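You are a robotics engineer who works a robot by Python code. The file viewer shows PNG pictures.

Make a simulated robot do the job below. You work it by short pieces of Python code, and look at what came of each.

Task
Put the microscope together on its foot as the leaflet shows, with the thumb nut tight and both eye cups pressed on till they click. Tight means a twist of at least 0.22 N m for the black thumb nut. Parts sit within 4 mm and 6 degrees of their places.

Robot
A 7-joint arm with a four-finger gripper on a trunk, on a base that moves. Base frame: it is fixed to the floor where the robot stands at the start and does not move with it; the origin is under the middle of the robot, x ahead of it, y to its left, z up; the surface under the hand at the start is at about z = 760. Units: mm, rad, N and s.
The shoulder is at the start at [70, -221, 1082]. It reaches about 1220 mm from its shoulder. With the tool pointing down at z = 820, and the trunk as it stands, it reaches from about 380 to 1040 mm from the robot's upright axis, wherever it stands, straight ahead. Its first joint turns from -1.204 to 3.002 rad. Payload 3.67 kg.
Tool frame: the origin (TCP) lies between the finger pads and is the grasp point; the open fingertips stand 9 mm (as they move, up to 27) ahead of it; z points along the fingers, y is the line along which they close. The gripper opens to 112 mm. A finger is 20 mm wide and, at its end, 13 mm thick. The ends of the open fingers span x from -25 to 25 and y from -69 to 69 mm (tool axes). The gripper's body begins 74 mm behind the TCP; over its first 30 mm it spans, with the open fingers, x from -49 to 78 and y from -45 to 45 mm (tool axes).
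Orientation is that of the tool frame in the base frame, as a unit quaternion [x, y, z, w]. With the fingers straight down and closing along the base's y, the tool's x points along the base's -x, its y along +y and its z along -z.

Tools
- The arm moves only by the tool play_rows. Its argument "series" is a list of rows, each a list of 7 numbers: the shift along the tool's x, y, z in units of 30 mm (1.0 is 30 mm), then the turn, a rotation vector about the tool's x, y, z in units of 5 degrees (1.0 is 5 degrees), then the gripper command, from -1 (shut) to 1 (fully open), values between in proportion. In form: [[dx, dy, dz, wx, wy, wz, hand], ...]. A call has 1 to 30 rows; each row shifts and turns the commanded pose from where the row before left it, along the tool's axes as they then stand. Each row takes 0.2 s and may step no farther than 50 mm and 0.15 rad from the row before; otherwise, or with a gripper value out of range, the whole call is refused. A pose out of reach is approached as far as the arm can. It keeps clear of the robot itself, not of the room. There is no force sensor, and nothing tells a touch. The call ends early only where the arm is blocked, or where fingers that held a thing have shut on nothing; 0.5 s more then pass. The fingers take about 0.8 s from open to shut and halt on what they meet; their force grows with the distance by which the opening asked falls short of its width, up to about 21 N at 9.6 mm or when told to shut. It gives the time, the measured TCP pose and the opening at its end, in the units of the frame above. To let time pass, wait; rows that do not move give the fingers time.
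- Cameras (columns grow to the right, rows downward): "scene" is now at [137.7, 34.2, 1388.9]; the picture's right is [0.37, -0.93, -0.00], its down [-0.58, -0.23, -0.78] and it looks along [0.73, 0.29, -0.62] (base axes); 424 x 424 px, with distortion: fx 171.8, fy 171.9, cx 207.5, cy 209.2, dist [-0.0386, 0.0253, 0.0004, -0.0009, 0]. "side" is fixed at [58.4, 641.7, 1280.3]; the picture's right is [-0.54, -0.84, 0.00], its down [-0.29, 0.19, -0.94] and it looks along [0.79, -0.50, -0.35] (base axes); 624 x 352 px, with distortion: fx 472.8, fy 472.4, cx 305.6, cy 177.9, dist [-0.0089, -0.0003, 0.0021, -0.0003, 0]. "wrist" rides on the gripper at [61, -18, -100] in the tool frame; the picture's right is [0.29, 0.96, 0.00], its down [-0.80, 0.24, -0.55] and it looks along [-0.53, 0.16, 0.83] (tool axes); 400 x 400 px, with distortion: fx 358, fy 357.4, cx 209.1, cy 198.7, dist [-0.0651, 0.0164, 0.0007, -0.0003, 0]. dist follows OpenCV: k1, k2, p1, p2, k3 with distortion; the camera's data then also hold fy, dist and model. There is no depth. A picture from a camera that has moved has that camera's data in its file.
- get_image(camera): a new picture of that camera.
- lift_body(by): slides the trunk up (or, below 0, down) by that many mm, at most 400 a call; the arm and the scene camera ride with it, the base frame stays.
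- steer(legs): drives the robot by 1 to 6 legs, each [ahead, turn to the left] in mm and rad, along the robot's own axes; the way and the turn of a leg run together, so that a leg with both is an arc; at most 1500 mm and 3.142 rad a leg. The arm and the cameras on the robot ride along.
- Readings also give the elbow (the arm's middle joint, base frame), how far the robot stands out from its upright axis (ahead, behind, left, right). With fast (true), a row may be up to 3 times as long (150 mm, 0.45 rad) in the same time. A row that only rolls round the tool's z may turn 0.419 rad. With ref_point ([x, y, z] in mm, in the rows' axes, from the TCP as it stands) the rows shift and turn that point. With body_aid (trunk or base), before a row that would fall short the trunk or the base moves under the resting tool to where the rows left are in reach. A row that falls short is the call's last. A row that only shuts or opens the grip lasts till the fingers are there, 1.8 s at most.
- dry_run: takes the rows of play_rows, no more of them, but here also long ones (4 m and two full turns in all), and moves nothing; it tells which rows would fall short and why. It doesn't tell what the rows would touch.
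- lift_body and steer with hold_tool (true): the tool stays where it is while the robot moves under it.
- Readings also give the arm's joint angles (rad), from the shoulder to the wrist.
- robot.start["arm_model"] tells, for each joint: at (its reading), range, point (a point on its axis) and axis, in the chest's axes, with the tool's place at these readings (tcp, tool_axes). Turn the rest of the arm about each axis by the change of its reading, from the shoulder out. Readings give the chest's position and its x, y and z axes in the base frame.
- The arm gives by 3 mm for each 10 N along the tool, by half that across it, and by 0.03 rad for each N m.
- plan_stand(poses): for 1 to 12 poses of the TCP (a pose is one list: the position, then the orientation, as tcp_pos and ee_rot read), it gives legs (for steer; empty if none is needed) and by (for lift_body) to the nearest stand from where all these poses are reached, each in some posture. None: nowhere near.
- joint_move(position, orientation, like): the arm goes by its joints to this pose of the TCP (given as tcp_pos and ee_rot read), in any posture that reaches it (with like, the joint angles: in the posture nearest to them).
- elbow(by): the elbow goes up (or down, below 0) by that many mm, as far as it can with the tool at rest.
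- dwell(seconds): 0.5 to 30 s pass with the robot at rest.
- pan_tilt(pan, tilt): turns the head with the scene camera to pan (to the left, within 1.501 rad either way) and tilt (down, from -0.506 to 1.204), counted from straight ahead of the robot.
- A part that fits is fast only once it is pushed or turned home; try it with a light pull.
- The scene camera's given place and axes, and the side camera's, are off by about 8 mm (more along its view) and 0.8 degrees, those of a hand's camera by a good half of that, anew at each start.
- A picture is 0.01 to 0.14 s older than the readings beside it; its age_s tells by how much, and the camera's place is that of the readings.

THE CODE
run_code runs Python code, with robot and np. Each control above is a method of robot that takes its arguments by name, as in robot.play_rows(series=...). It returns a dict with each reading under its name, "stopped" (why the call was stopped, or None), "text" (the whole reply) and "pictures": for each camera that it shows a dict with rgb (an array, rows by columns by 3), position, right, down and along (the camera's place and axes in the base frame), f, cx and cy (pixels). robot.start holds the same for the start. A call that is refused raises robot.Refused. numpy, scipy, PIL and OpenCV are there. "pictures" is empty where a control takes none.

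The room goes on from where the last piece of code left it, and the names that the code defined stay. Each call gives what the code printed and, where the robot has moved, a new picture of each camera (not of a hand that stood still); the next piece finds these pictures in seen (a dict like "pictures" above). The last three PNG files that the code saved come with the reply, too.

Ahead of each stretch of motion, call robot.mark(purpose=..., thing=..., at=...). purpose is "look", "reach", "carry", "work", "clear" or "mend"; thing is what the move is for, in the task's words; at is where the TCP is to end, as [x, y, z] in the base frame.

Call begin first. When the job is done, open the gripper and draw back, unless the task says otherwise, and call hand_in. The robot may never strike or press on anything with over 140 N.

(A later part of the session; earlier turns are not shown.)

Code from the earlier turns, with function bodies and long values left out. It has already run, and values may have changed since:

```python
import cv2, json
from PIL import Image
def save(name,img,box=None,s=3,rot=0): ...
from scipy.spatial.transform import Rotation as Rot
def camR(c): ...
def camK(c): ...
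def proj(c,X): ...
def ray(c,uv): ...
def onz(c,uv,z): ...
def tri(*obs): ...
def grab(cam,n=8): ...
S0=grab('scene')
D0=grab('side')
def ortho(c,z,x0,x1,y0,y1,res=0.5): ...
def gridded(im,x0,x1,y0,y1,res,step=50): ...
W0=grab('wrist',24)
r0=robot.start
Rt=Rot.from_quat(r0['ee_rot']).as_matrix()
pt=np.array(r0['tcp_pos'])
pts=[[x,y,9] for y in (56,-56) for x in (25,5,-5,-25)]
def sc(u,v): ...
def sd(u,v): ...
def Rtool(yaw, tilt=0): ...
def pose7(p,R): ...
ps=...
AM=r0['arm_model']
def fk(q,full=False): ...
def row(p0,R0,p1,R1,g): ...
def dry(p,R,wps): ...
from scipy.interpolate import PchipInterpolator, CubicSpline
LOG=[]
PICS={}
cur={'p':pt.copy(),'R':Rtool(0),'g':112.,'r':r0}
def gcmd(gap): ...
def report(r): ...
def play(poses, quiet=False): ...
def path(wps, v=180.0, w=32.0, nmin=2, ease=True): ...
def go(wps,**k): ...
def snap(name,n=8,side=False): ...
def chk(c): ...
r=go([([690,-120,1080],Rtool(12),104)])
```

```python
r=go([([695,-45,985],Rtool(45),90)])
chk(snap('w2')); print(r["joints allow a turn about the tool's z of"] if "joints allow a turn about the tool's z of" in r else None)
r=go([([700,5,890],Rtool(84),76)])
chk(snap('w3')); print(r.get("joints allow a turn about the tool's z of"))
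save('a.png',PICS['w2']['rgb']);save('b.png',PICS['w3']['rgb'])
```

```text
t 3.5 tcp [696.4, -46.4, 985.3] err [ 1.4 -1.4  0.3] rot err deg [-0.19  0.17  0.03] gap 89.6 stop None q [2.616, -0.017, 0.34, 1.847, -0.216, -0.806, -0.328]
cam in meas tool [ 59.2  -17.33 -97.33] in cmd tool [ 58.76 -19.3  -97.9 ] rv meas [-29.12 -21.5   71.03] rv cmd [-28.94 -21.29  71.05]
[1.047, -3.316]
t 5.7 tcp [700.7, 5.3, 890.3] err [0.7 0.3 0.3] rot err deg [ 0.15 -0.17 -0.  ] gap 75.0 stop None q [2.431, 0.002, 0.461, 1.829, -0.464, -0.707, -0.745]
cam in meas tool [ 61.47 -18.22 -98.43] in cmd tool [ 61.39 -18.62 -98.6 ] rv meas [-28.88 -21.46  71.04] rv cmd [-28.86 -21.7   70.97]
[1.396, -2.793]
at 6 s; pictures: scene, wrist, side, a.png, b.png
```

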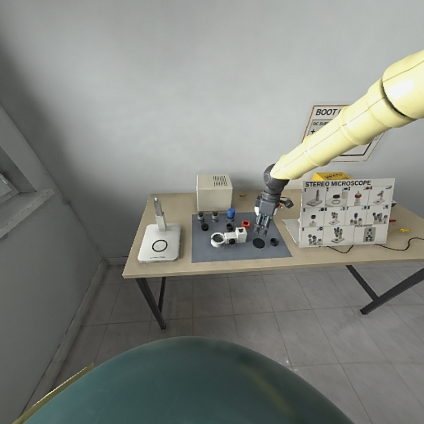

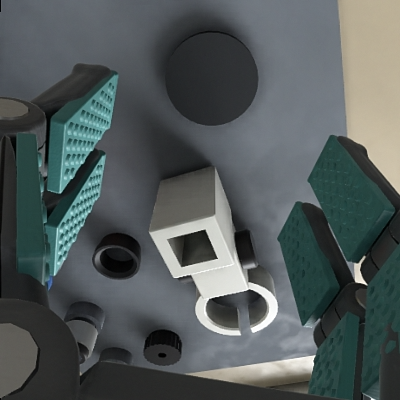

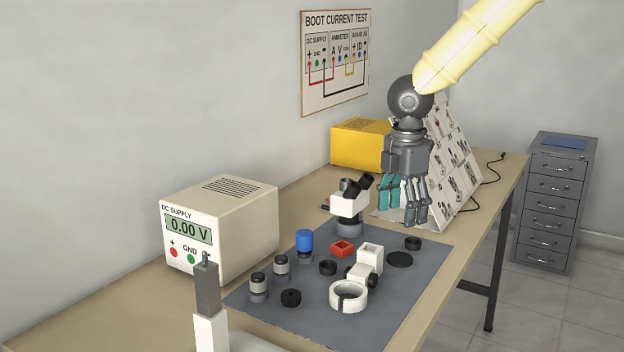

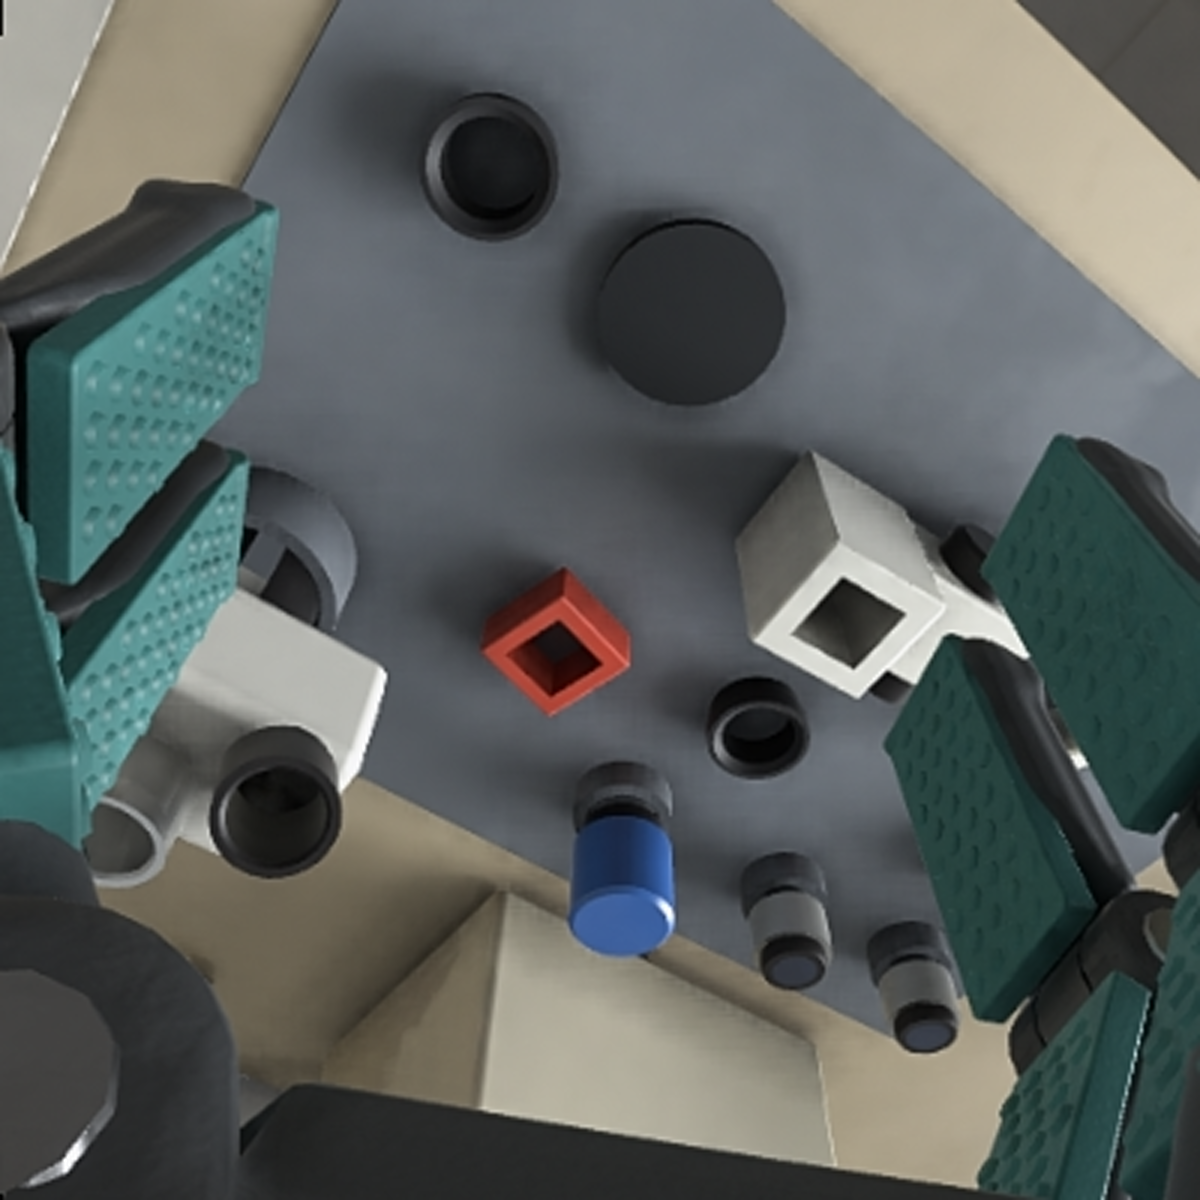

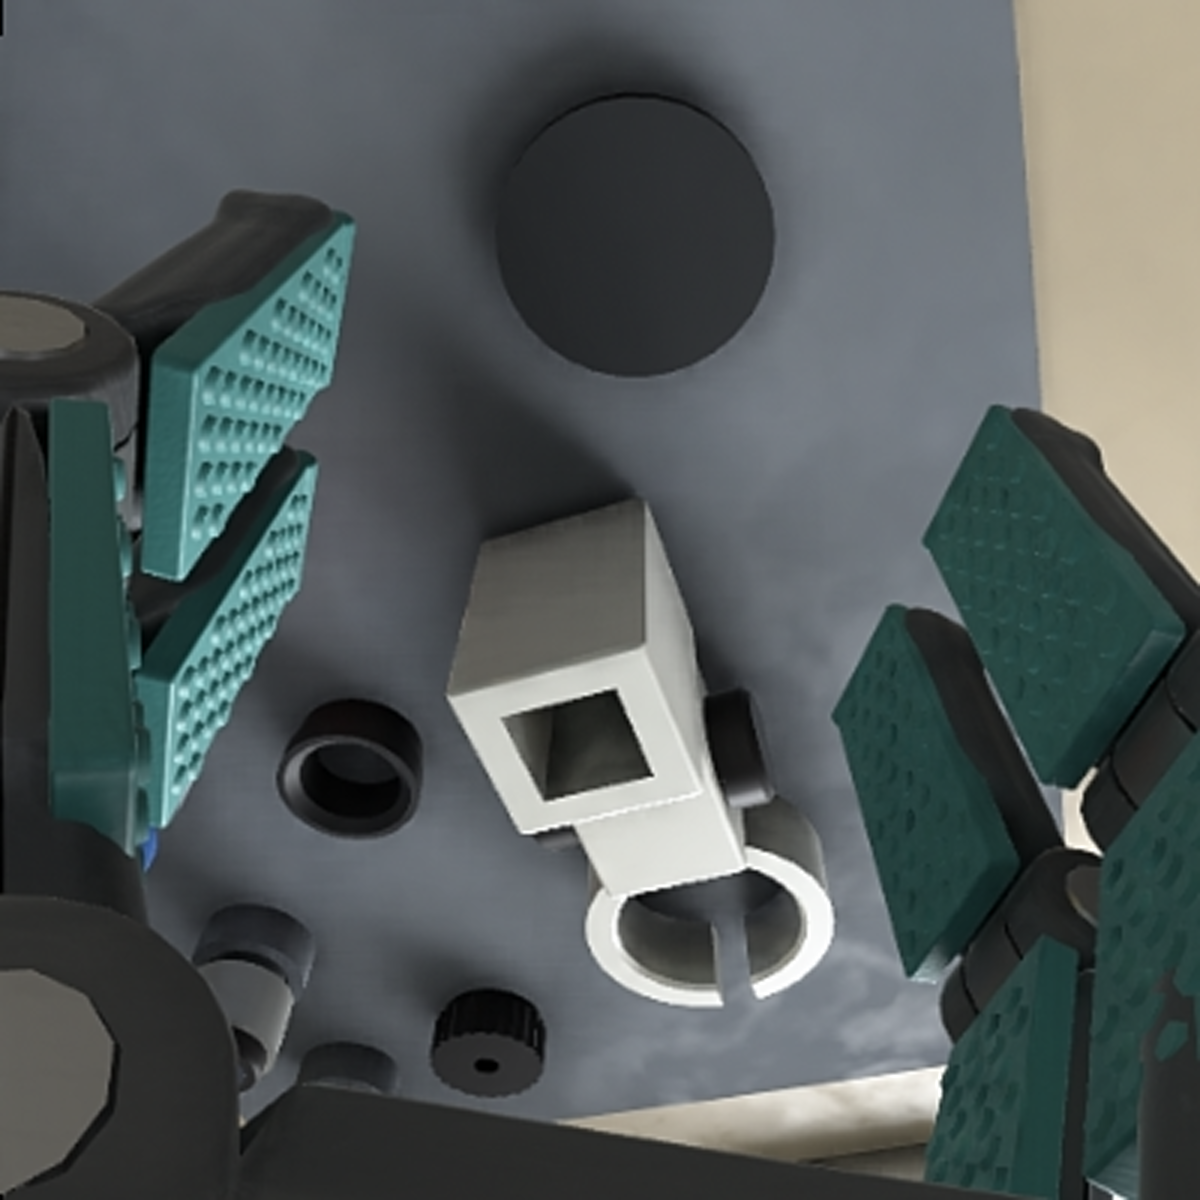

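```python
V={};PR={};BL={}
def par(n,v,s=None):
    V[n]=np.atleast_1d(np.array(v,float)).copy()
    PR[n]=(V[n].copy(),np.broadcast_to(np.array(100. if s is None else s,float),V[n].shape).copy())
class Tr(dict):
    def __getitem__(s,k): s.used.add(k); return dict.__getitem__(s,k)
def rv(d):
    return cv2.Rodrigues(np.radians(np.array(d,float)))[0]
def Rz(a):
    a=np.radians(a);c,s=np.cos(a),np.sin(a);return np.array([[c,-s,0],[s,c,0],[0,0,1]])
M0p=np.array([60.8,-17.8,-99.6]);M0R=rv([-28.93,-21.51,71.03])   # camera axes (columns) in tool frame, nominal
par('mount',np.zeros(6),[5,5,5,.5,.5,.5]);par('side',np.zeros(6),[10,10,10,.9,.9,.9]);par('scene',np.zeros(6),[10,10,10,.9,.9,.9])
def addview(n,contact=False,usecmd=True):
    c=PICS[n]
    Rc=camR(c).T@M0R.T; pc=c['position']-Rc@M0p
    w=np.array([1,1,0 if (contact or not usecmd) else 1.5]);c['p0']=(w[0]*pc+w[1]*c['tcp']+w[2]*c['cp'])/w.sum()
    c['R0']=Rot.from_matrix([Rc,c['Rm'],c['cR']]).mean([1,0.8,0 if contact else .15]).as_matrix()
    s=0.85/np.sqrt(w.sum());par('v_'+n,np.zeros(6),[s,s,s,.07,.07,.07])
def tool(P,n):
    n=n.split(':')[0];c=PICS[n];d=P['v_'+n];return c['p0']+d[:3],rv(d[3:])@c['R0']
def pic(n):
    a=n.split(':');return PICS[a[0]] if len(a)==1 else PICS[a[0]][a[1]]
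D0R=camR(D0).T;S0R=camR(S0).T
def campose(P,n):
    if ':' in n:
        k=n.split(':')[1];d=P[k];c,R=(D0,D0R) if k=='side' else (S0,S0R)
        return c['position']+d[:3],rv(d[3:])@R
    p,R=tool(P,n);m=P['mount'];return p+R@(M0p+m[:3]),R@rv(m[3:])@M0R
def cam(n):
    c=dict(pic(n));p,R=campose(V,n);c.update(position=p,right=R[:,0],down=R[:,1],along=R[:,2]);return c
def pj(P,n,X):
    c=pic(n);p,R=campose(P,n);Xc=(np.atleast_2d(X)-p)@R
    x=Xc[:,0]/Xc[:,2]; y=Xc[:,1]/Xc[:,2]; k1,k2,p1,p2,k3=c['dist']; r2=x*x+y*y
    g=1+k1*r2+k2*r2*r2
    return np.stack([c['f']*(x*g+2*p1*x*y+p2*(r2+2*x*x))+c['cx'],c['fy']*(y*g+p1*(r2+2*y*y)+2*p2*x*y)+c['cy']],1)
def U(u,v,s=3,o=(0,0)): return np.array([o[0]+(u+.5)/s-.5,o[1]+(v+.5)/s-.5])
def obs(n,key,f,uv,s=0.6):
    uv=np.array(uv,float);BL[(n,key)]=lambda P:(pj(P,n,f(P,n))[0]-uv)/s
def solve(free=None,it=8,verbose=True):
    global COV,IDX
    deps={}
    for k,b in BL.items():
        t=Tr(V);t.used=set();b(t);deps[k]=t.used
    names=[n for n in V if free is None or n in free]
    IDX={};o=0
    for n in names: IDX[n]=slice(o,o+len(V[n]));o+=len(V[n])
    act=[k for k in BL if deps[k]&set(names)]
    for i in range(it):
        H=np.zeros((o,o));g=np.zeros(o);tot=0;cnt=0
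        for n in names:
            m,s=PR[n];ii=np.arange(o)[IDX[n]];H[ii,ii]+=1/s**2;g[ii]+=(V[n]-m)/s**2
        for k in act:
            b=BL[k];r=b(V);J=[];ii=[]
            for n in deps[k]:
                if n not in IDX: continue
                for j in range(len(V[n])):
                    V[n][j]+=1e-4;J.append((b(V)-r)/1e-4);V[n][j]-=1e-4;ii.append(IDX[n].start+j)
            J=np.array(J).T;w=1/(1+(r/1.5)**2)
            H[np.ix_(ii,ii)]+=J.T@(J*w[:,None]);g[ii]+=J.T@(w*r);tot+=(r*r).sum();cnt+=len(r)
        d=-np.linalg.solve(H,g)
        for n in names: V[n]+=d[IDX[n]]
        if abs(d).max()<3e-3: break
    COV=np.linalg.inv(H)
    if verbose: print('rms',round(np.sqrt(tot/max(cnt,1)),3),'n',cnt,'it',i)
def show(*ns):
    for n in ns: print(n,V[n],'+-',np.sqrt(np.diag(COV))[IDX[n]] if n in IDX else '')
def worst(k=8):
    L=sorted([(float(np.sqrt(np.mean(b(V)**2))),kk) for kk,b in BL.items()],reverse=True)[:k];print([(round(a,1),b) for a,b in L])
def pt3(name,o,s=0.6):
    # free 3D point; o: {view:uv}
    if name not in V: par(name,tri(*[(cam(n),uv) for n,uv in o.items()])[0])
    for n,uv in o.items(): obs(n,name,lambda P,n,name=name:P[name],uv,s)
for n in ['w0','w1','w2','w3']: addview(n)
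SD,SC='w0:side','w0:scene'
pt3('matFR',{'w0':U(883,155),'w1':U(574,56),SD:sd(1135,384),SC:sc(860,483)})
pt3('matBR',{'w0':U(899,682),'w1':U(559,730)})
pt3('matBL',{SD:sd(205,607),SC:sc(360,272)})
pt3('leafBL',{'w0':U(781,266),'w1':U(438,179),SD:sd(1083,332),SC:sc(895,438)},1.)
pt3('leafTL',{'w0':U(897,906),'w1':U(293,1056),SD:U(141,587,5,(360,0)),SC:sc(909,104)},1.)
pt3('plateC',{'w0':U(1156,286),'w1':U(899,298),'w2':U(691,313),'w3':U(635,238),SD:sd(919,434),SC:sc(694,414)},1.)
pt3('cup1C',{'w0':U(1010,309),'w1':U(715,289),'w2':U(490,167),SD:sd(972,361)},1.)
pt3('cup2C',{'w2':U(758,736),'w3':U(348,786),SD:sd(632,456)},1.)
pt3('slA',{'w1':U(1086,394),'w2':U(841,542),'w3':U(644,645),SD:sd(856,382)})
pt3('slB',{'w1':U(1063,497),'w2':U(754,639),'w3':U(447,696),SD:sd(779,366)})
pt3('slC',{'w2':U(858,698),'w3':U(522,834),SD:sd(749,398)})
pt3('slD',{'w1':U(1195,396),'w2':U(946,607),'w3':U(700,792),SD:sd(828,417)})
pt3('shA',{'w1':U(1101,419),'w2':U(843,577),'w3':U(616,688)})
pt3('shB',{'w1':U(1088,480),'w2':U(792,633),'w3':U(499,717)})
pt3('shC',{'w2':U(854,669),'w3':U(544,801)})
pt3('shD',{'w1':U(1169,420),'w2':U(906,615),'w3':U(655,775)})
pt3('sbA',{'w1':U(1038,339),'w2':U(811,451),'w3':U(643,498)})
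pt3('sbB',{'w1':U(1018,432),'w2':U(736,541),'w3':U(482,544)})
pt3('rA',{'w1':U(911,540),'w2':U(562,593)});pt3('rB',{'w1':U(987,560),'w2':U(631,661)});pt3('rC',{'w1':U(946,630),'w2':U(551,716)});pt3('rD',{'w1':U(873,607),'w2':U(484,649)})
pt3('portC',{'w1':U(700,832),'w2':U(112,842),SD:sd(702,122),SC:sc(735,200)},1.)
pt3('tubeLC',{'w1':U(804,765),'w2':U(275,821),SD:sd(744,141)},1.)
pt3('tubeRC',{'w0':U(1014,679),'w1':U(620,757),SD:sd(795,106)},1.)
pt3('blueC',{'w2':U(622,922),SD:sd(538,330),SC:sc(556,250)},1.)
pt3('ep1C',{'w2':U(927,1033),SD:sd(352,502),SC:sc(403,270)},1.)
pt3('ep2C',{'w2':U(795,969),SD:sd(445,432),SC:sc(475,267)},1.)
pt3('nutC',{'w3':U(486,1065),SD:sd(484,577),SC:sc(424,329)})
pt3('studC',{SD:sd(140,408),SC:sc(180,190)},1.)
pt3('ringC',{'w3':U(710,930),SD:sd(713,559),SC:sc(490,386)},1.5)
solve(it=15);show(*V.keys());worst()
```

```text
rms 0.363 n 192 it 14
mount [-0.62 -1.62  0.8   0.07 -0.12  0.06] +- [1.67 1.59 4.33 0.2  0.27 0.31]
side [ 2.63  0.74  1.43  0.49 -0.38 -0.13] +- [6.42 6.1  7.24 0.35 0.46 0.35]
scene [-5.65 -3.36  1.94 -0.25  0.5   0.01] +- [6.51 7.87 6.77 0.43 0.52 0.47]
v_w0 [ 0.05  0.04  0.09  0.01 -0.01 -0.  ] +- [0.43 0.44 0.44 0.07 0.07 0.07]
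v_w1 [-0.19  0.13 -0.04 -0.    0.03  0.01] +- [0.4  0.4  0.41 0.06 0.06 0.06]
v_w2 [ 0.31 -0.25 -0.09 -0.01 -0.02 -0.01] +- [0.35 0.38 0.4  0.06 0.07 0.07]
v_w3 [-0.17  0.09  0.04  0.    0.01 -0.  ] +- [0.43 0.44 0.43 0.07 0.07 0.07]
matFR [ 685.96 -147.98  760.61] +- [1.51 1.13 5.17]
matBR [962.28 -15.83 768.14] +- [5.25 3.46 7.99]
matBL [773.64 380.23 764.01] +- [5.93 3.37 6.4 ]
leafBL [ 748.36 -174.06  759.95] +- [1.95 1.49 5.7 ]
leafTL [ 884.19 -111.29 1025.36] +- [2.55 1.87 4.84]
plateC [701.6    1.79 768.49] +- [1.23 1.33 5.11]
cup1C [730.56 -64.82 778.87] +- [1.5  1.35 5.38]
cup2C [750.54 154.06 780.45] +- [1.7  2.29 5.04]
slA [688.31  62.08 823.72] +- [1.25 1.44 4.67]
slB [724.24  82.2  823.08] +- [1.34 1.61 4.73]
slC [704.67 117.09 824.15] +- [1.4  1.76 4.66]
slD [669.32  97.19 824.15] +- [1.31 1.56 4.61]
shA [692.08  71.41 826.36] +- [1.27 1.97 5.02]
shB [713.4   84.57 824.41] +- [1.34 2.38 5.22]
shC [701.44 104.79 825.6 ] +- [1.37 2.89 5.32]
shD [680.28  92.6  826.39] +- [1.31 1.96 4.87]
sbA [688.18  62.53 764.87] +- [1.24 2.11 5.78]
sbB [724.15  81.27 766.37] +- [1.36 3.17 6.83]
rA [849.3  160.85 604.13] +- [30.2  43.84 79.99]
rB [793.6  133.9  729.61] +- [14.41 26.52 40.63]
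rC [826.84 127.6  752.5 ] +- [13.96 20.17 29.69]
rD [851.81 109.67 712.93] +- [19.59 22.94 40.1 ]
portC [881.95  13.93 891.96] +- [2.7  2.09 5.13]
tubeLC [831.66  23.03 899.43] +- [2.2  1.98 5.  ]
tubeRC [858.65 -35.6  899.25] +- [2.26 1.98 5.21]
blueC [816.5  169.67 829.12] +- [2.26 2.49 5.06]
ep1C [747.6  314.92 811.02] +- [2.5  2.92 5.02]
ep2C [779.9  247.34 810.89] +- [2.34 2.7  5.05]
nutC [700.14 273.31 782.09] +- [1.99 2.43 4.83]
studC [608.26 457.68 969.14] +- [6.11 3.66 5.56]
ringC [645.2  183.39 788.69] +- [2.02 2.8  4.99]
[(1.4, ('w1', 'portC')), (1.0, ('w1', 'slD')), (0.9, ('w1', 'slA')), (0.7, ('w1', 'rA')), (0.7, ('w2', 'shB')), (0.6, ('w0:scene', 'leafTL')), (0.6, ('w2', 'rA')), (0.6, ('w1', 'shA'))]
at 6 s; pictures: none, as the robot has not moved
```

```python
def gam(im,g=0.6): return (255*(im/255.)**g).astype(np.uint8)
def tile(name,items,s=6,g=1,cols=None):
    ims=[]
    for im,b in items:
        ims.append(cv2.resize(gam(im[b[1]:b[3],b[0]:b[2]],g),None,fx=s,fy=s,interpolation=cv2.INTER_CUBIC))
    h=max(i.shape[0] for i in ims);ims=[np.pad(i,((0,h-i.shape[0]),(0,0),(0,0))) for i in ims]
    Image.fromarray(np.hstack(ims)).save(name)
tile('a.png',[(PICS['w3']['rgb'],(20,55,140,285)),(PICS['w3']['rgb'],(270,120,400,350))],6,.8)
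tile('b.png',[(PICS['w0']['rgb'],(0,50,80,280)),(PICS['w0']['rgb'],(300,150,400,380))],6,.8)
```

```text
at 6 s; pictures: a.png, b.png
```

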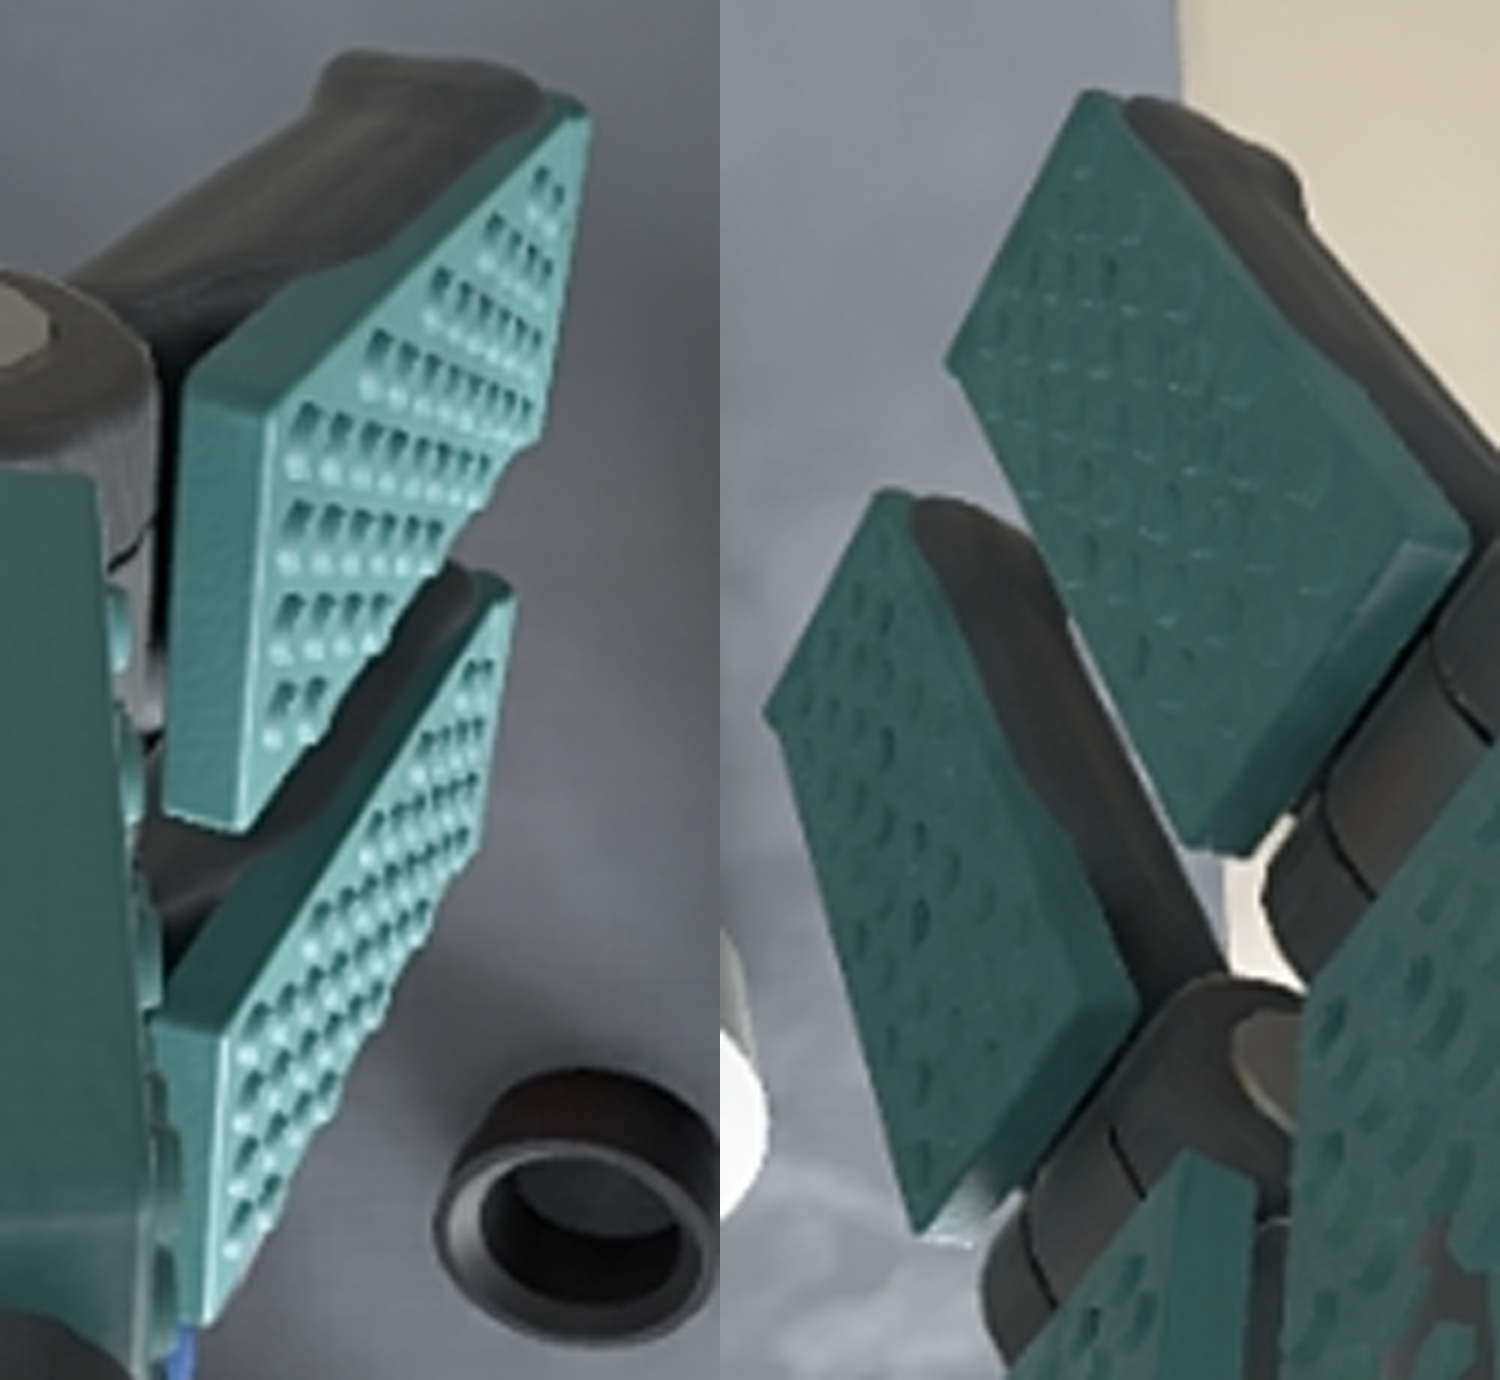

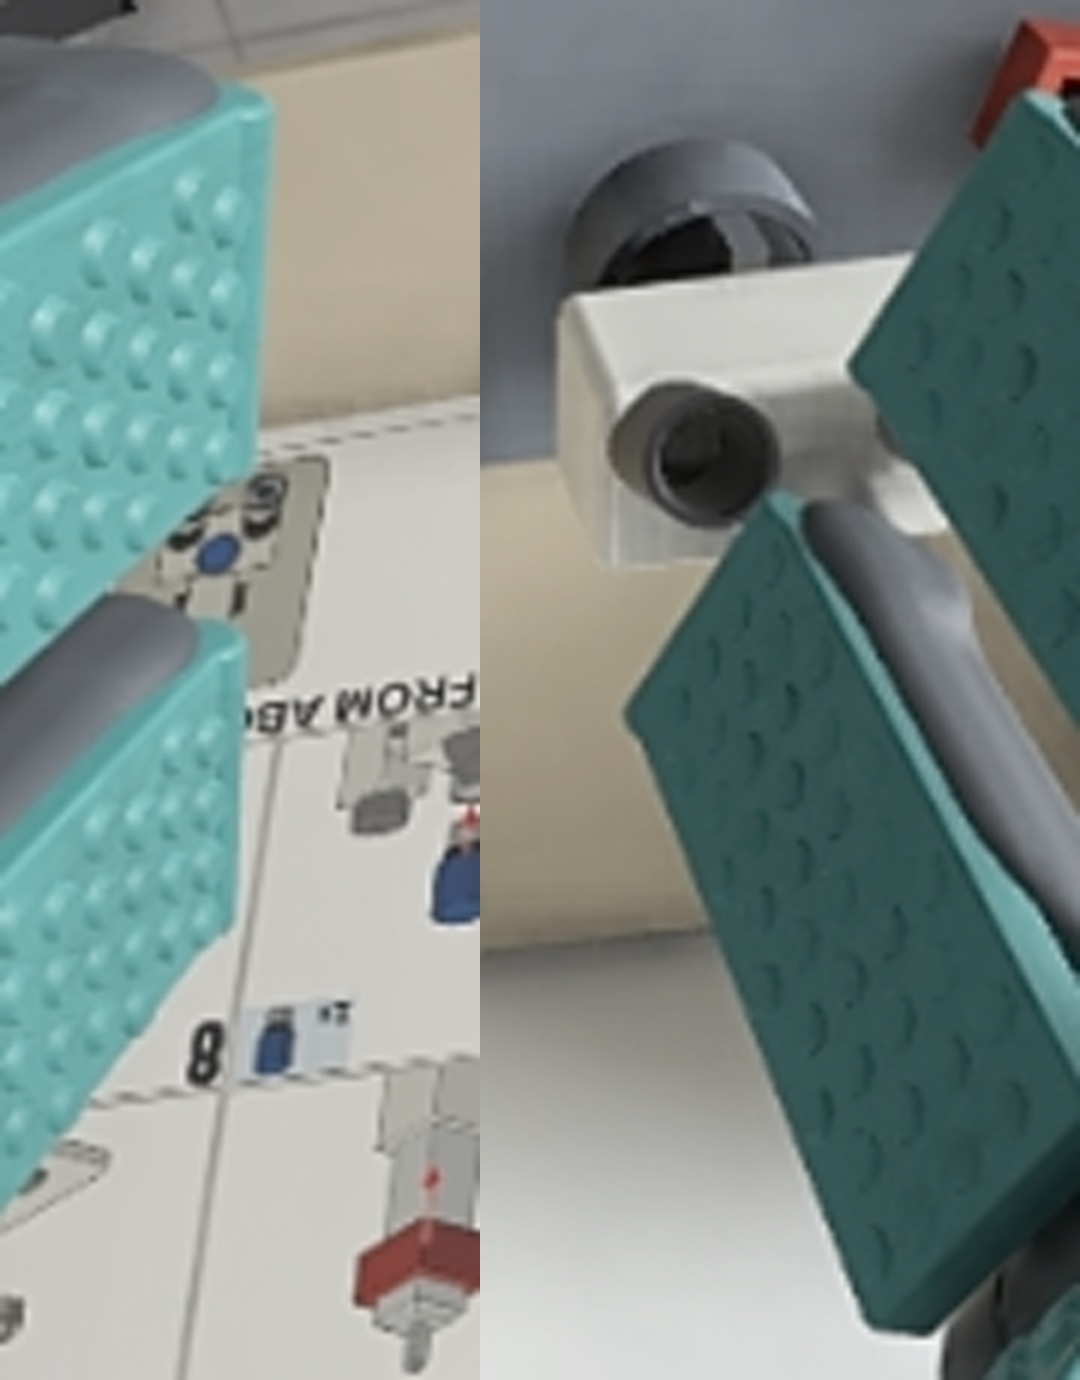

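```python
par('fing',[24.8,5.2,40,1.0],[.4,.4,10,2])
def fpt(P,n,sy,k,base=False):
    n=n.split(':')[0];f=P['fing'];hg,zt=P['f_'+n];x=[f[0],f[1],-f[1],-f[0]][k];p,R=tool(P,n)
    return p+R@np.array([x,sy*(hg+(f[3] if base else 0)),zt-(f[2] if base else 0)])
def addfing(n,L,Rr,base=False,s=0.4):
    if 'f_'+n not in V: par('f_'+n,[PICS[n]['gap']/2,15],[0.7,20])
    for sy,a in ((-1,L),(1,Rr)):
        for k,uv in enumerate(a):
            if uv is not None: obs(n,('f',sy,k,base),lambda P,n,sy=sy,k=k:fpt(P,n,sy,k,base),uv,s)
par('f_w0',[56,9],[.5,.5])
addfing('w3',[U(*a,6,(20,55)) for a in [(591,112),(541,438),(517,592),(477,851)]],[U(a[0]-720,a[1],6,(270,120)) for a in [(1084,91),(944,366),(879,489),(762,712)]])
addfing('w3',[U(*a,6,(20,55)) for a in [(268,408),(243,833),(222,1035),(208,1325)]],[U(a[0]-720,a[1],6,(270,120)) for a in [(1412,535),(1186,846),(1080,1003),(917,1234)]],True,.8)
addfing('w0',[U(*a,6,(0,50)) for a in [(275,102),(256,474),(245,634),(233,924)]],[U(a[0]-480,a[1],6,(300,150)) for a in [(1027,92),(848,369),(771,492),(624,714)]])
addfing('w1',[U(*a) for a in [(183,203),(172,383),(164,461),(158,605)]],[U(*a) for a in [(1137,474),(1050,613),(1016,674),(943,786)]],s=.6)
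addfing('w2',[U(*a) for a in [(278,207),(260,378),(248,457),(234,592)]],[U(*a) for a in [(1058,434),(981,572),(947,634),(884,745)]],s=.6)
def drop(*names):
    for k in list(BL):
        t=Tr(V);t.used=set();BL[k](t)
        if t.used&set(names): del BL[k]; ED.pop(k,None)
    for n in names: V.pop(n,None);PR.pop(n,None)
ED={};EP={}
drop('rA','rB','rC','rD')
solve();show('mount','fing','f_w0','f_w1','f_w2','f_w3','plateC','matFR','sbA','slA');worst()
from scipy.ndimage import map_coordinates, gaussian_filter1d
def edge(n,key,f,ts,pol=0,s=0.35,thr=2.5,excl=None):
    ED[(n,key)]=(f,np.array(ts,float),pol,s,thr,excl)
def detect(keys=None,rng=2.0):
    for k in (keys if keys is not None else list(ED)):
        f,ts,pol,s,thr,excl=ED[k];n=k[0];c=pic(n)
        if 'fl' not in c: c['fl']=c['rgb'].astype(float)
        im=c['fl'];uv=pj(V,n,f(V,n,ts));tg=pj(V,n,f(V,n,ts+1e-3))-uv;tg/=np.linalg.norm(tg,axis=1)[:,None]+1e-12;nr=np.c_[tg[:,1],-tg[:,0]]
        of=np.arange(-rng-1.5,rng+1.51,.125);pr=0
        for a in (-.7,0,.7):
            Q=uv[:,None,:]+a*tg[:,None,:]+of[None,:,None]*nr[:,None,:]
            pr=pr+cv2.remap(im.astype(np.float32),Q[...,0].astype(np.float32),Q[...,1].astype(np.float32),cv2.INTER_CUBIC)/3
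        d=gaussian_filter1d(pr,4,axis=1,order=1)*8;lum=d@np.array([.3,.59,.11])
        m=np.sqrt((d**2).mean(2)) if pol==0 else np.maximum(pol*lum,0)
        ok=abs(of)<=rng;keep=[];pts=[]
        for i in range(len(ts)):
            u,v=uv[i]
            if not(3<u<im.shape[1]-4 and 3<v<im.shape[0]-4): continue
            if 'mask' in c and c['mask'][int(v+.5),int(u+.5)]: continue
            if excl is not None and excl(u,v): continue
            mm=m[i];pk=np.where((mm[1:-1]>mm[:-2])&(mm[1:-1]>=mm[2:])&ok[1:-1]&(mm[1:-1]>thr))[0]+1
            if not len(pk): continue
            j=pk[np.argmax(mm[pk]*np.exp(-.5*(of[pk]/rng)**2))];dd=.5*(mm[j-1]-mm[j+1])/(mm[j-1]-2*mm[j]+mm[j+1]-1e-9)
            keep.append(i);pts.append(uv[i]+(of[j]+dd*.125)*nr[i])
        if len(keep)<2: BL.pop(k,None);EP.pop(k,None);continue
        pts=np.array(pts);EP[k]=pts;ss=s*max(1,np.sqrt(len(keep)/12))
        BL[k]=lambda P,n=n,f=f,t=ts[keep],pts=pts,nr=nr[keep],ss=ss:((pj(P,n,f(P,n,t))-pts)*nr).sum(1)/ss
def keys(*subs,view=None): return [k for k in ED if (not subs or any(str(k[1]).startswith(s) for s in subs)) and (view is None or k[0]==view)]
def refine(ks=None,free=None,rngs=(2.5,1.5,1.0)):
    for i,rg in enumerate(rngs): detect(ks,rg);solve(free,it=4,verbose=i==len(rngs)-1)
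def ovim(n,box=None,s=3,g=.75,extra=None):
    c=pic(n);im=c['rgb'];box=box or (0,0,im.shape[1],im.shape[0])
    im=cv2.resize(gam(im[box[1]:box[3],box[0]:box[2]],g),None,fx=s,fy=s,interpolation=cv2.INTER_CUBIC)
    T=lambda uv:(((uv-np.array(box[:2])+.5)*s-.5)*16).astype(np.int32)
    for k in ED:
        if k[0]!=n: continue
        f,ts=ED[k][:2]
        for p in T(pj(V,n,f(V,n,ts))): cv2.circle(im,tuple(map(int,p)),20,(255,0,0),-1,cv2.LINE_AA,4)
        if k in EP and k in BL:
            for p in T(EP[k]): cv2.circle(im,tuple(map(int,p)),20,(0,255,0),-1,cv2.LINE_AA,4)
    for X in (extra or []): cv2.polylines(im,[T(pj(V,n,X))],False,(255,255,0),1,cv2.LINE_AA,4)
    return im
def ov(name,*items,**k):
    ims=[ovim(*(a if isinstance(a,tuple) else (a,)),**k) for a in items]
    h=max(i.shape[0] for i in ims);Image.fromarray(np.hstack([np.pad(i,((0,h-i.shape[0]),(0,0),(0,0))) for i in ims])).save(name)
def around(n,X,r):
    u,v=pj(V,n,X)[0];h,w=pic(n)['rgb'].shape[:2];return (int(max(0,u-r)),int(max(0,v-r)),int(min(w,u+r)),int(min(h,v+r)))
# frames are functions (P,n)->(p,R); sizes are numbers or functions of P
ev=lambda a,P:a(P) if callable(a) else a
def circ(F,r,z):
    def f(P,n,t):
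        p,R=F(P,n);a=np.radians(t);rr=ev(r,P);return p+np.c_[rr*np.cos(a),rr*np.sin(a),np.full(len(a),ev(z,P))]@R.T
    return f
def circv(F,r,z):
    # angle 0 faces the camera
    def f(P,n,t):
        p,R=F(P,n);c=R.T@(campose(P,n)[0]-p);a=np.radians(t)+np.arctan2(c[1],c[0]);rr=ev(r,P);return p+np.c_[rr*np.cos(a),rr*np.sin(a),np.full(len(a),ev(z,P))]@R.T
    return f
def sil(F,r,z0,z1,sg):
    def f(P,n,t):
        p,R=F(P,n);c=R.T@(campose(P,n)[0]-p);rr=ev(r,P);a=np.arctan2(c[1],c[0])+sg*np.arccos(min(1,rr/np.hypot(c[0],c[1])));a0=ev(z0,P)
        return p+np.c_[np.full(len(t),rr*np.cos(a)),np.full(len(t),rr*np.sin(a)),a0+t*(ev(z1,P)-a0)]@R.T
    return f
def line(F,a,b):
    def f(P,n,t):
        p,R=F(P,n);A=np.array(ev(a,P),float);B=np.array(ev(b,P),float);return p+(A+t[:,None]*(B-A))@R.T
    return f
def gripmask(n,zt=None,grow=3):
    c=PICS[n];m=np.zeros((400,400),np.uint8);p,R=tool(V,n)
    hg,zt=V['f_'+n] if 'f_'+n in V else (c['gap']/2,tipz(c['gap']))
    for sy in (-1,1):
        for xs in ((25,5),(-5,-25)):
            X=np.array([[x,sy*y,z] for x in xs for y,z in ((hg,zt),(hg+8,zt),(hg+13,zt-5),(hg,zt-44),(hg+20,zt-44))])
            Xw=p+X@R.T;cp_,cR_=campose(V,n);Xc=(Xw-cp_)@cR_;uv=pj(V,n,Xw)
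            cv2.fillConvexPoly(m,cv2.convexHull(np.clip(uv,-500,900).round().astype(np.int32)),1)
    cv2.fillPoly(m,[np.array([[0,297],[40,303],[68,322],[80,350],[82,378],[97,360],[400,397],[400,400],[0,400]])],1)
    c['mask']=cv2.dilate(m,np.ones((2*grow+1,2*grow+1),np.uint8))
for n in ['w0','w1','w2','w3']: gripmask(n)
```

```text
rms 0.596 n 256 it 6
mount [ 0.37  0.7   4.34  0.33 -0.02  0.33] +- [0.45 0.22 0.74 0.08 0.12 0.05]
fing [24.79  5.03 43.54  2.04] +- [0.15 0.06 0.31 0.13]
f_w0 [56.    8.95] +- [0.31 0.5 ]
f_w1 [52.53 12.07] +- [0.29 0.53]
f_w2 [44.9  18.07] +- [0.25 0.54]
f_w3 [37.48 21.56] +- [0.21 0.53]
plateC [700.45   0.88 764.76] +- [0.62 0.95 2.59]
matFR [ 684.22 -148.39  757.17] +- [0.81 0.72 2.6 ]
sbA [687.29  61.83 760.61] +- [0.55 1.98 3.86]
slA [687.25  61.23 820.  ] +- [0.47 1.19 1.84]
[(2.1, ('w3', ('f', 1, 0, True))), (2.0, ('w3', ('f', -1, 2, True))), (1.7, ('w1', ('f', 1, 2, False))), (1.6, ('w3', ('f', 1, 2, True))), (1.3, ('w3', ('f', -1, 0, True))), (1.3, ('w1', 'portC')), (1.3, ('w2', ('f', -1, 1, False))), (1.3, ('w0', ('f', -1, 2, False)))]
at 6 s; pictures: none, as the robot has not moved
```

```python
tile('a.png',[(PICS['w2']['rgb'],(150,180,220,250)),(PICS['w1']['rgb'],(275,160,345,230))],10,.8)
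tile('b.png',[(PICS['w2']['rgb'],(130,22,200,92)),(PICS['w3']['rgb'],(82,222,152,292))],10,.5)
tile('c.png',[(D0['rgb'],(240,165,430,320))],8,.55)
show('slA','slB','slC','slD','cup1C','cup2C','ringC')
print(onz(cam('w2'),[U(562,593),U(631,661),U(551,716),U(484,649)],779))
```

```text
slA [687.25  61.23 820.  ] +- [0.47 1.19 1.84]
slB [723.26  81.3  819.24] +- [0.53 1.35 1.88]
slC [703.84 116.12 820.3 ] +- [0.52 1.55 1.79]
slD [668.47  96.27 820.42] +- [0.52 1.35 1.75]
cup1C [729.1  -65.56 775.17] +- [0.97 0.9  3.01]
cup2C [750.07 153.01 776.38] +- [0.93 2.08 2.39]
ringC [644.89 182.34 784.69] +- [1.43 2.7  2.52]
[[780.49  61.19 779.  ]
 [773.74  97.22 779.  ]
 [811.19 105.35 779.  ]
 [816.2   68.36 779.  ]]
at 6 s; pictures: a.png, b.png, c.png
```

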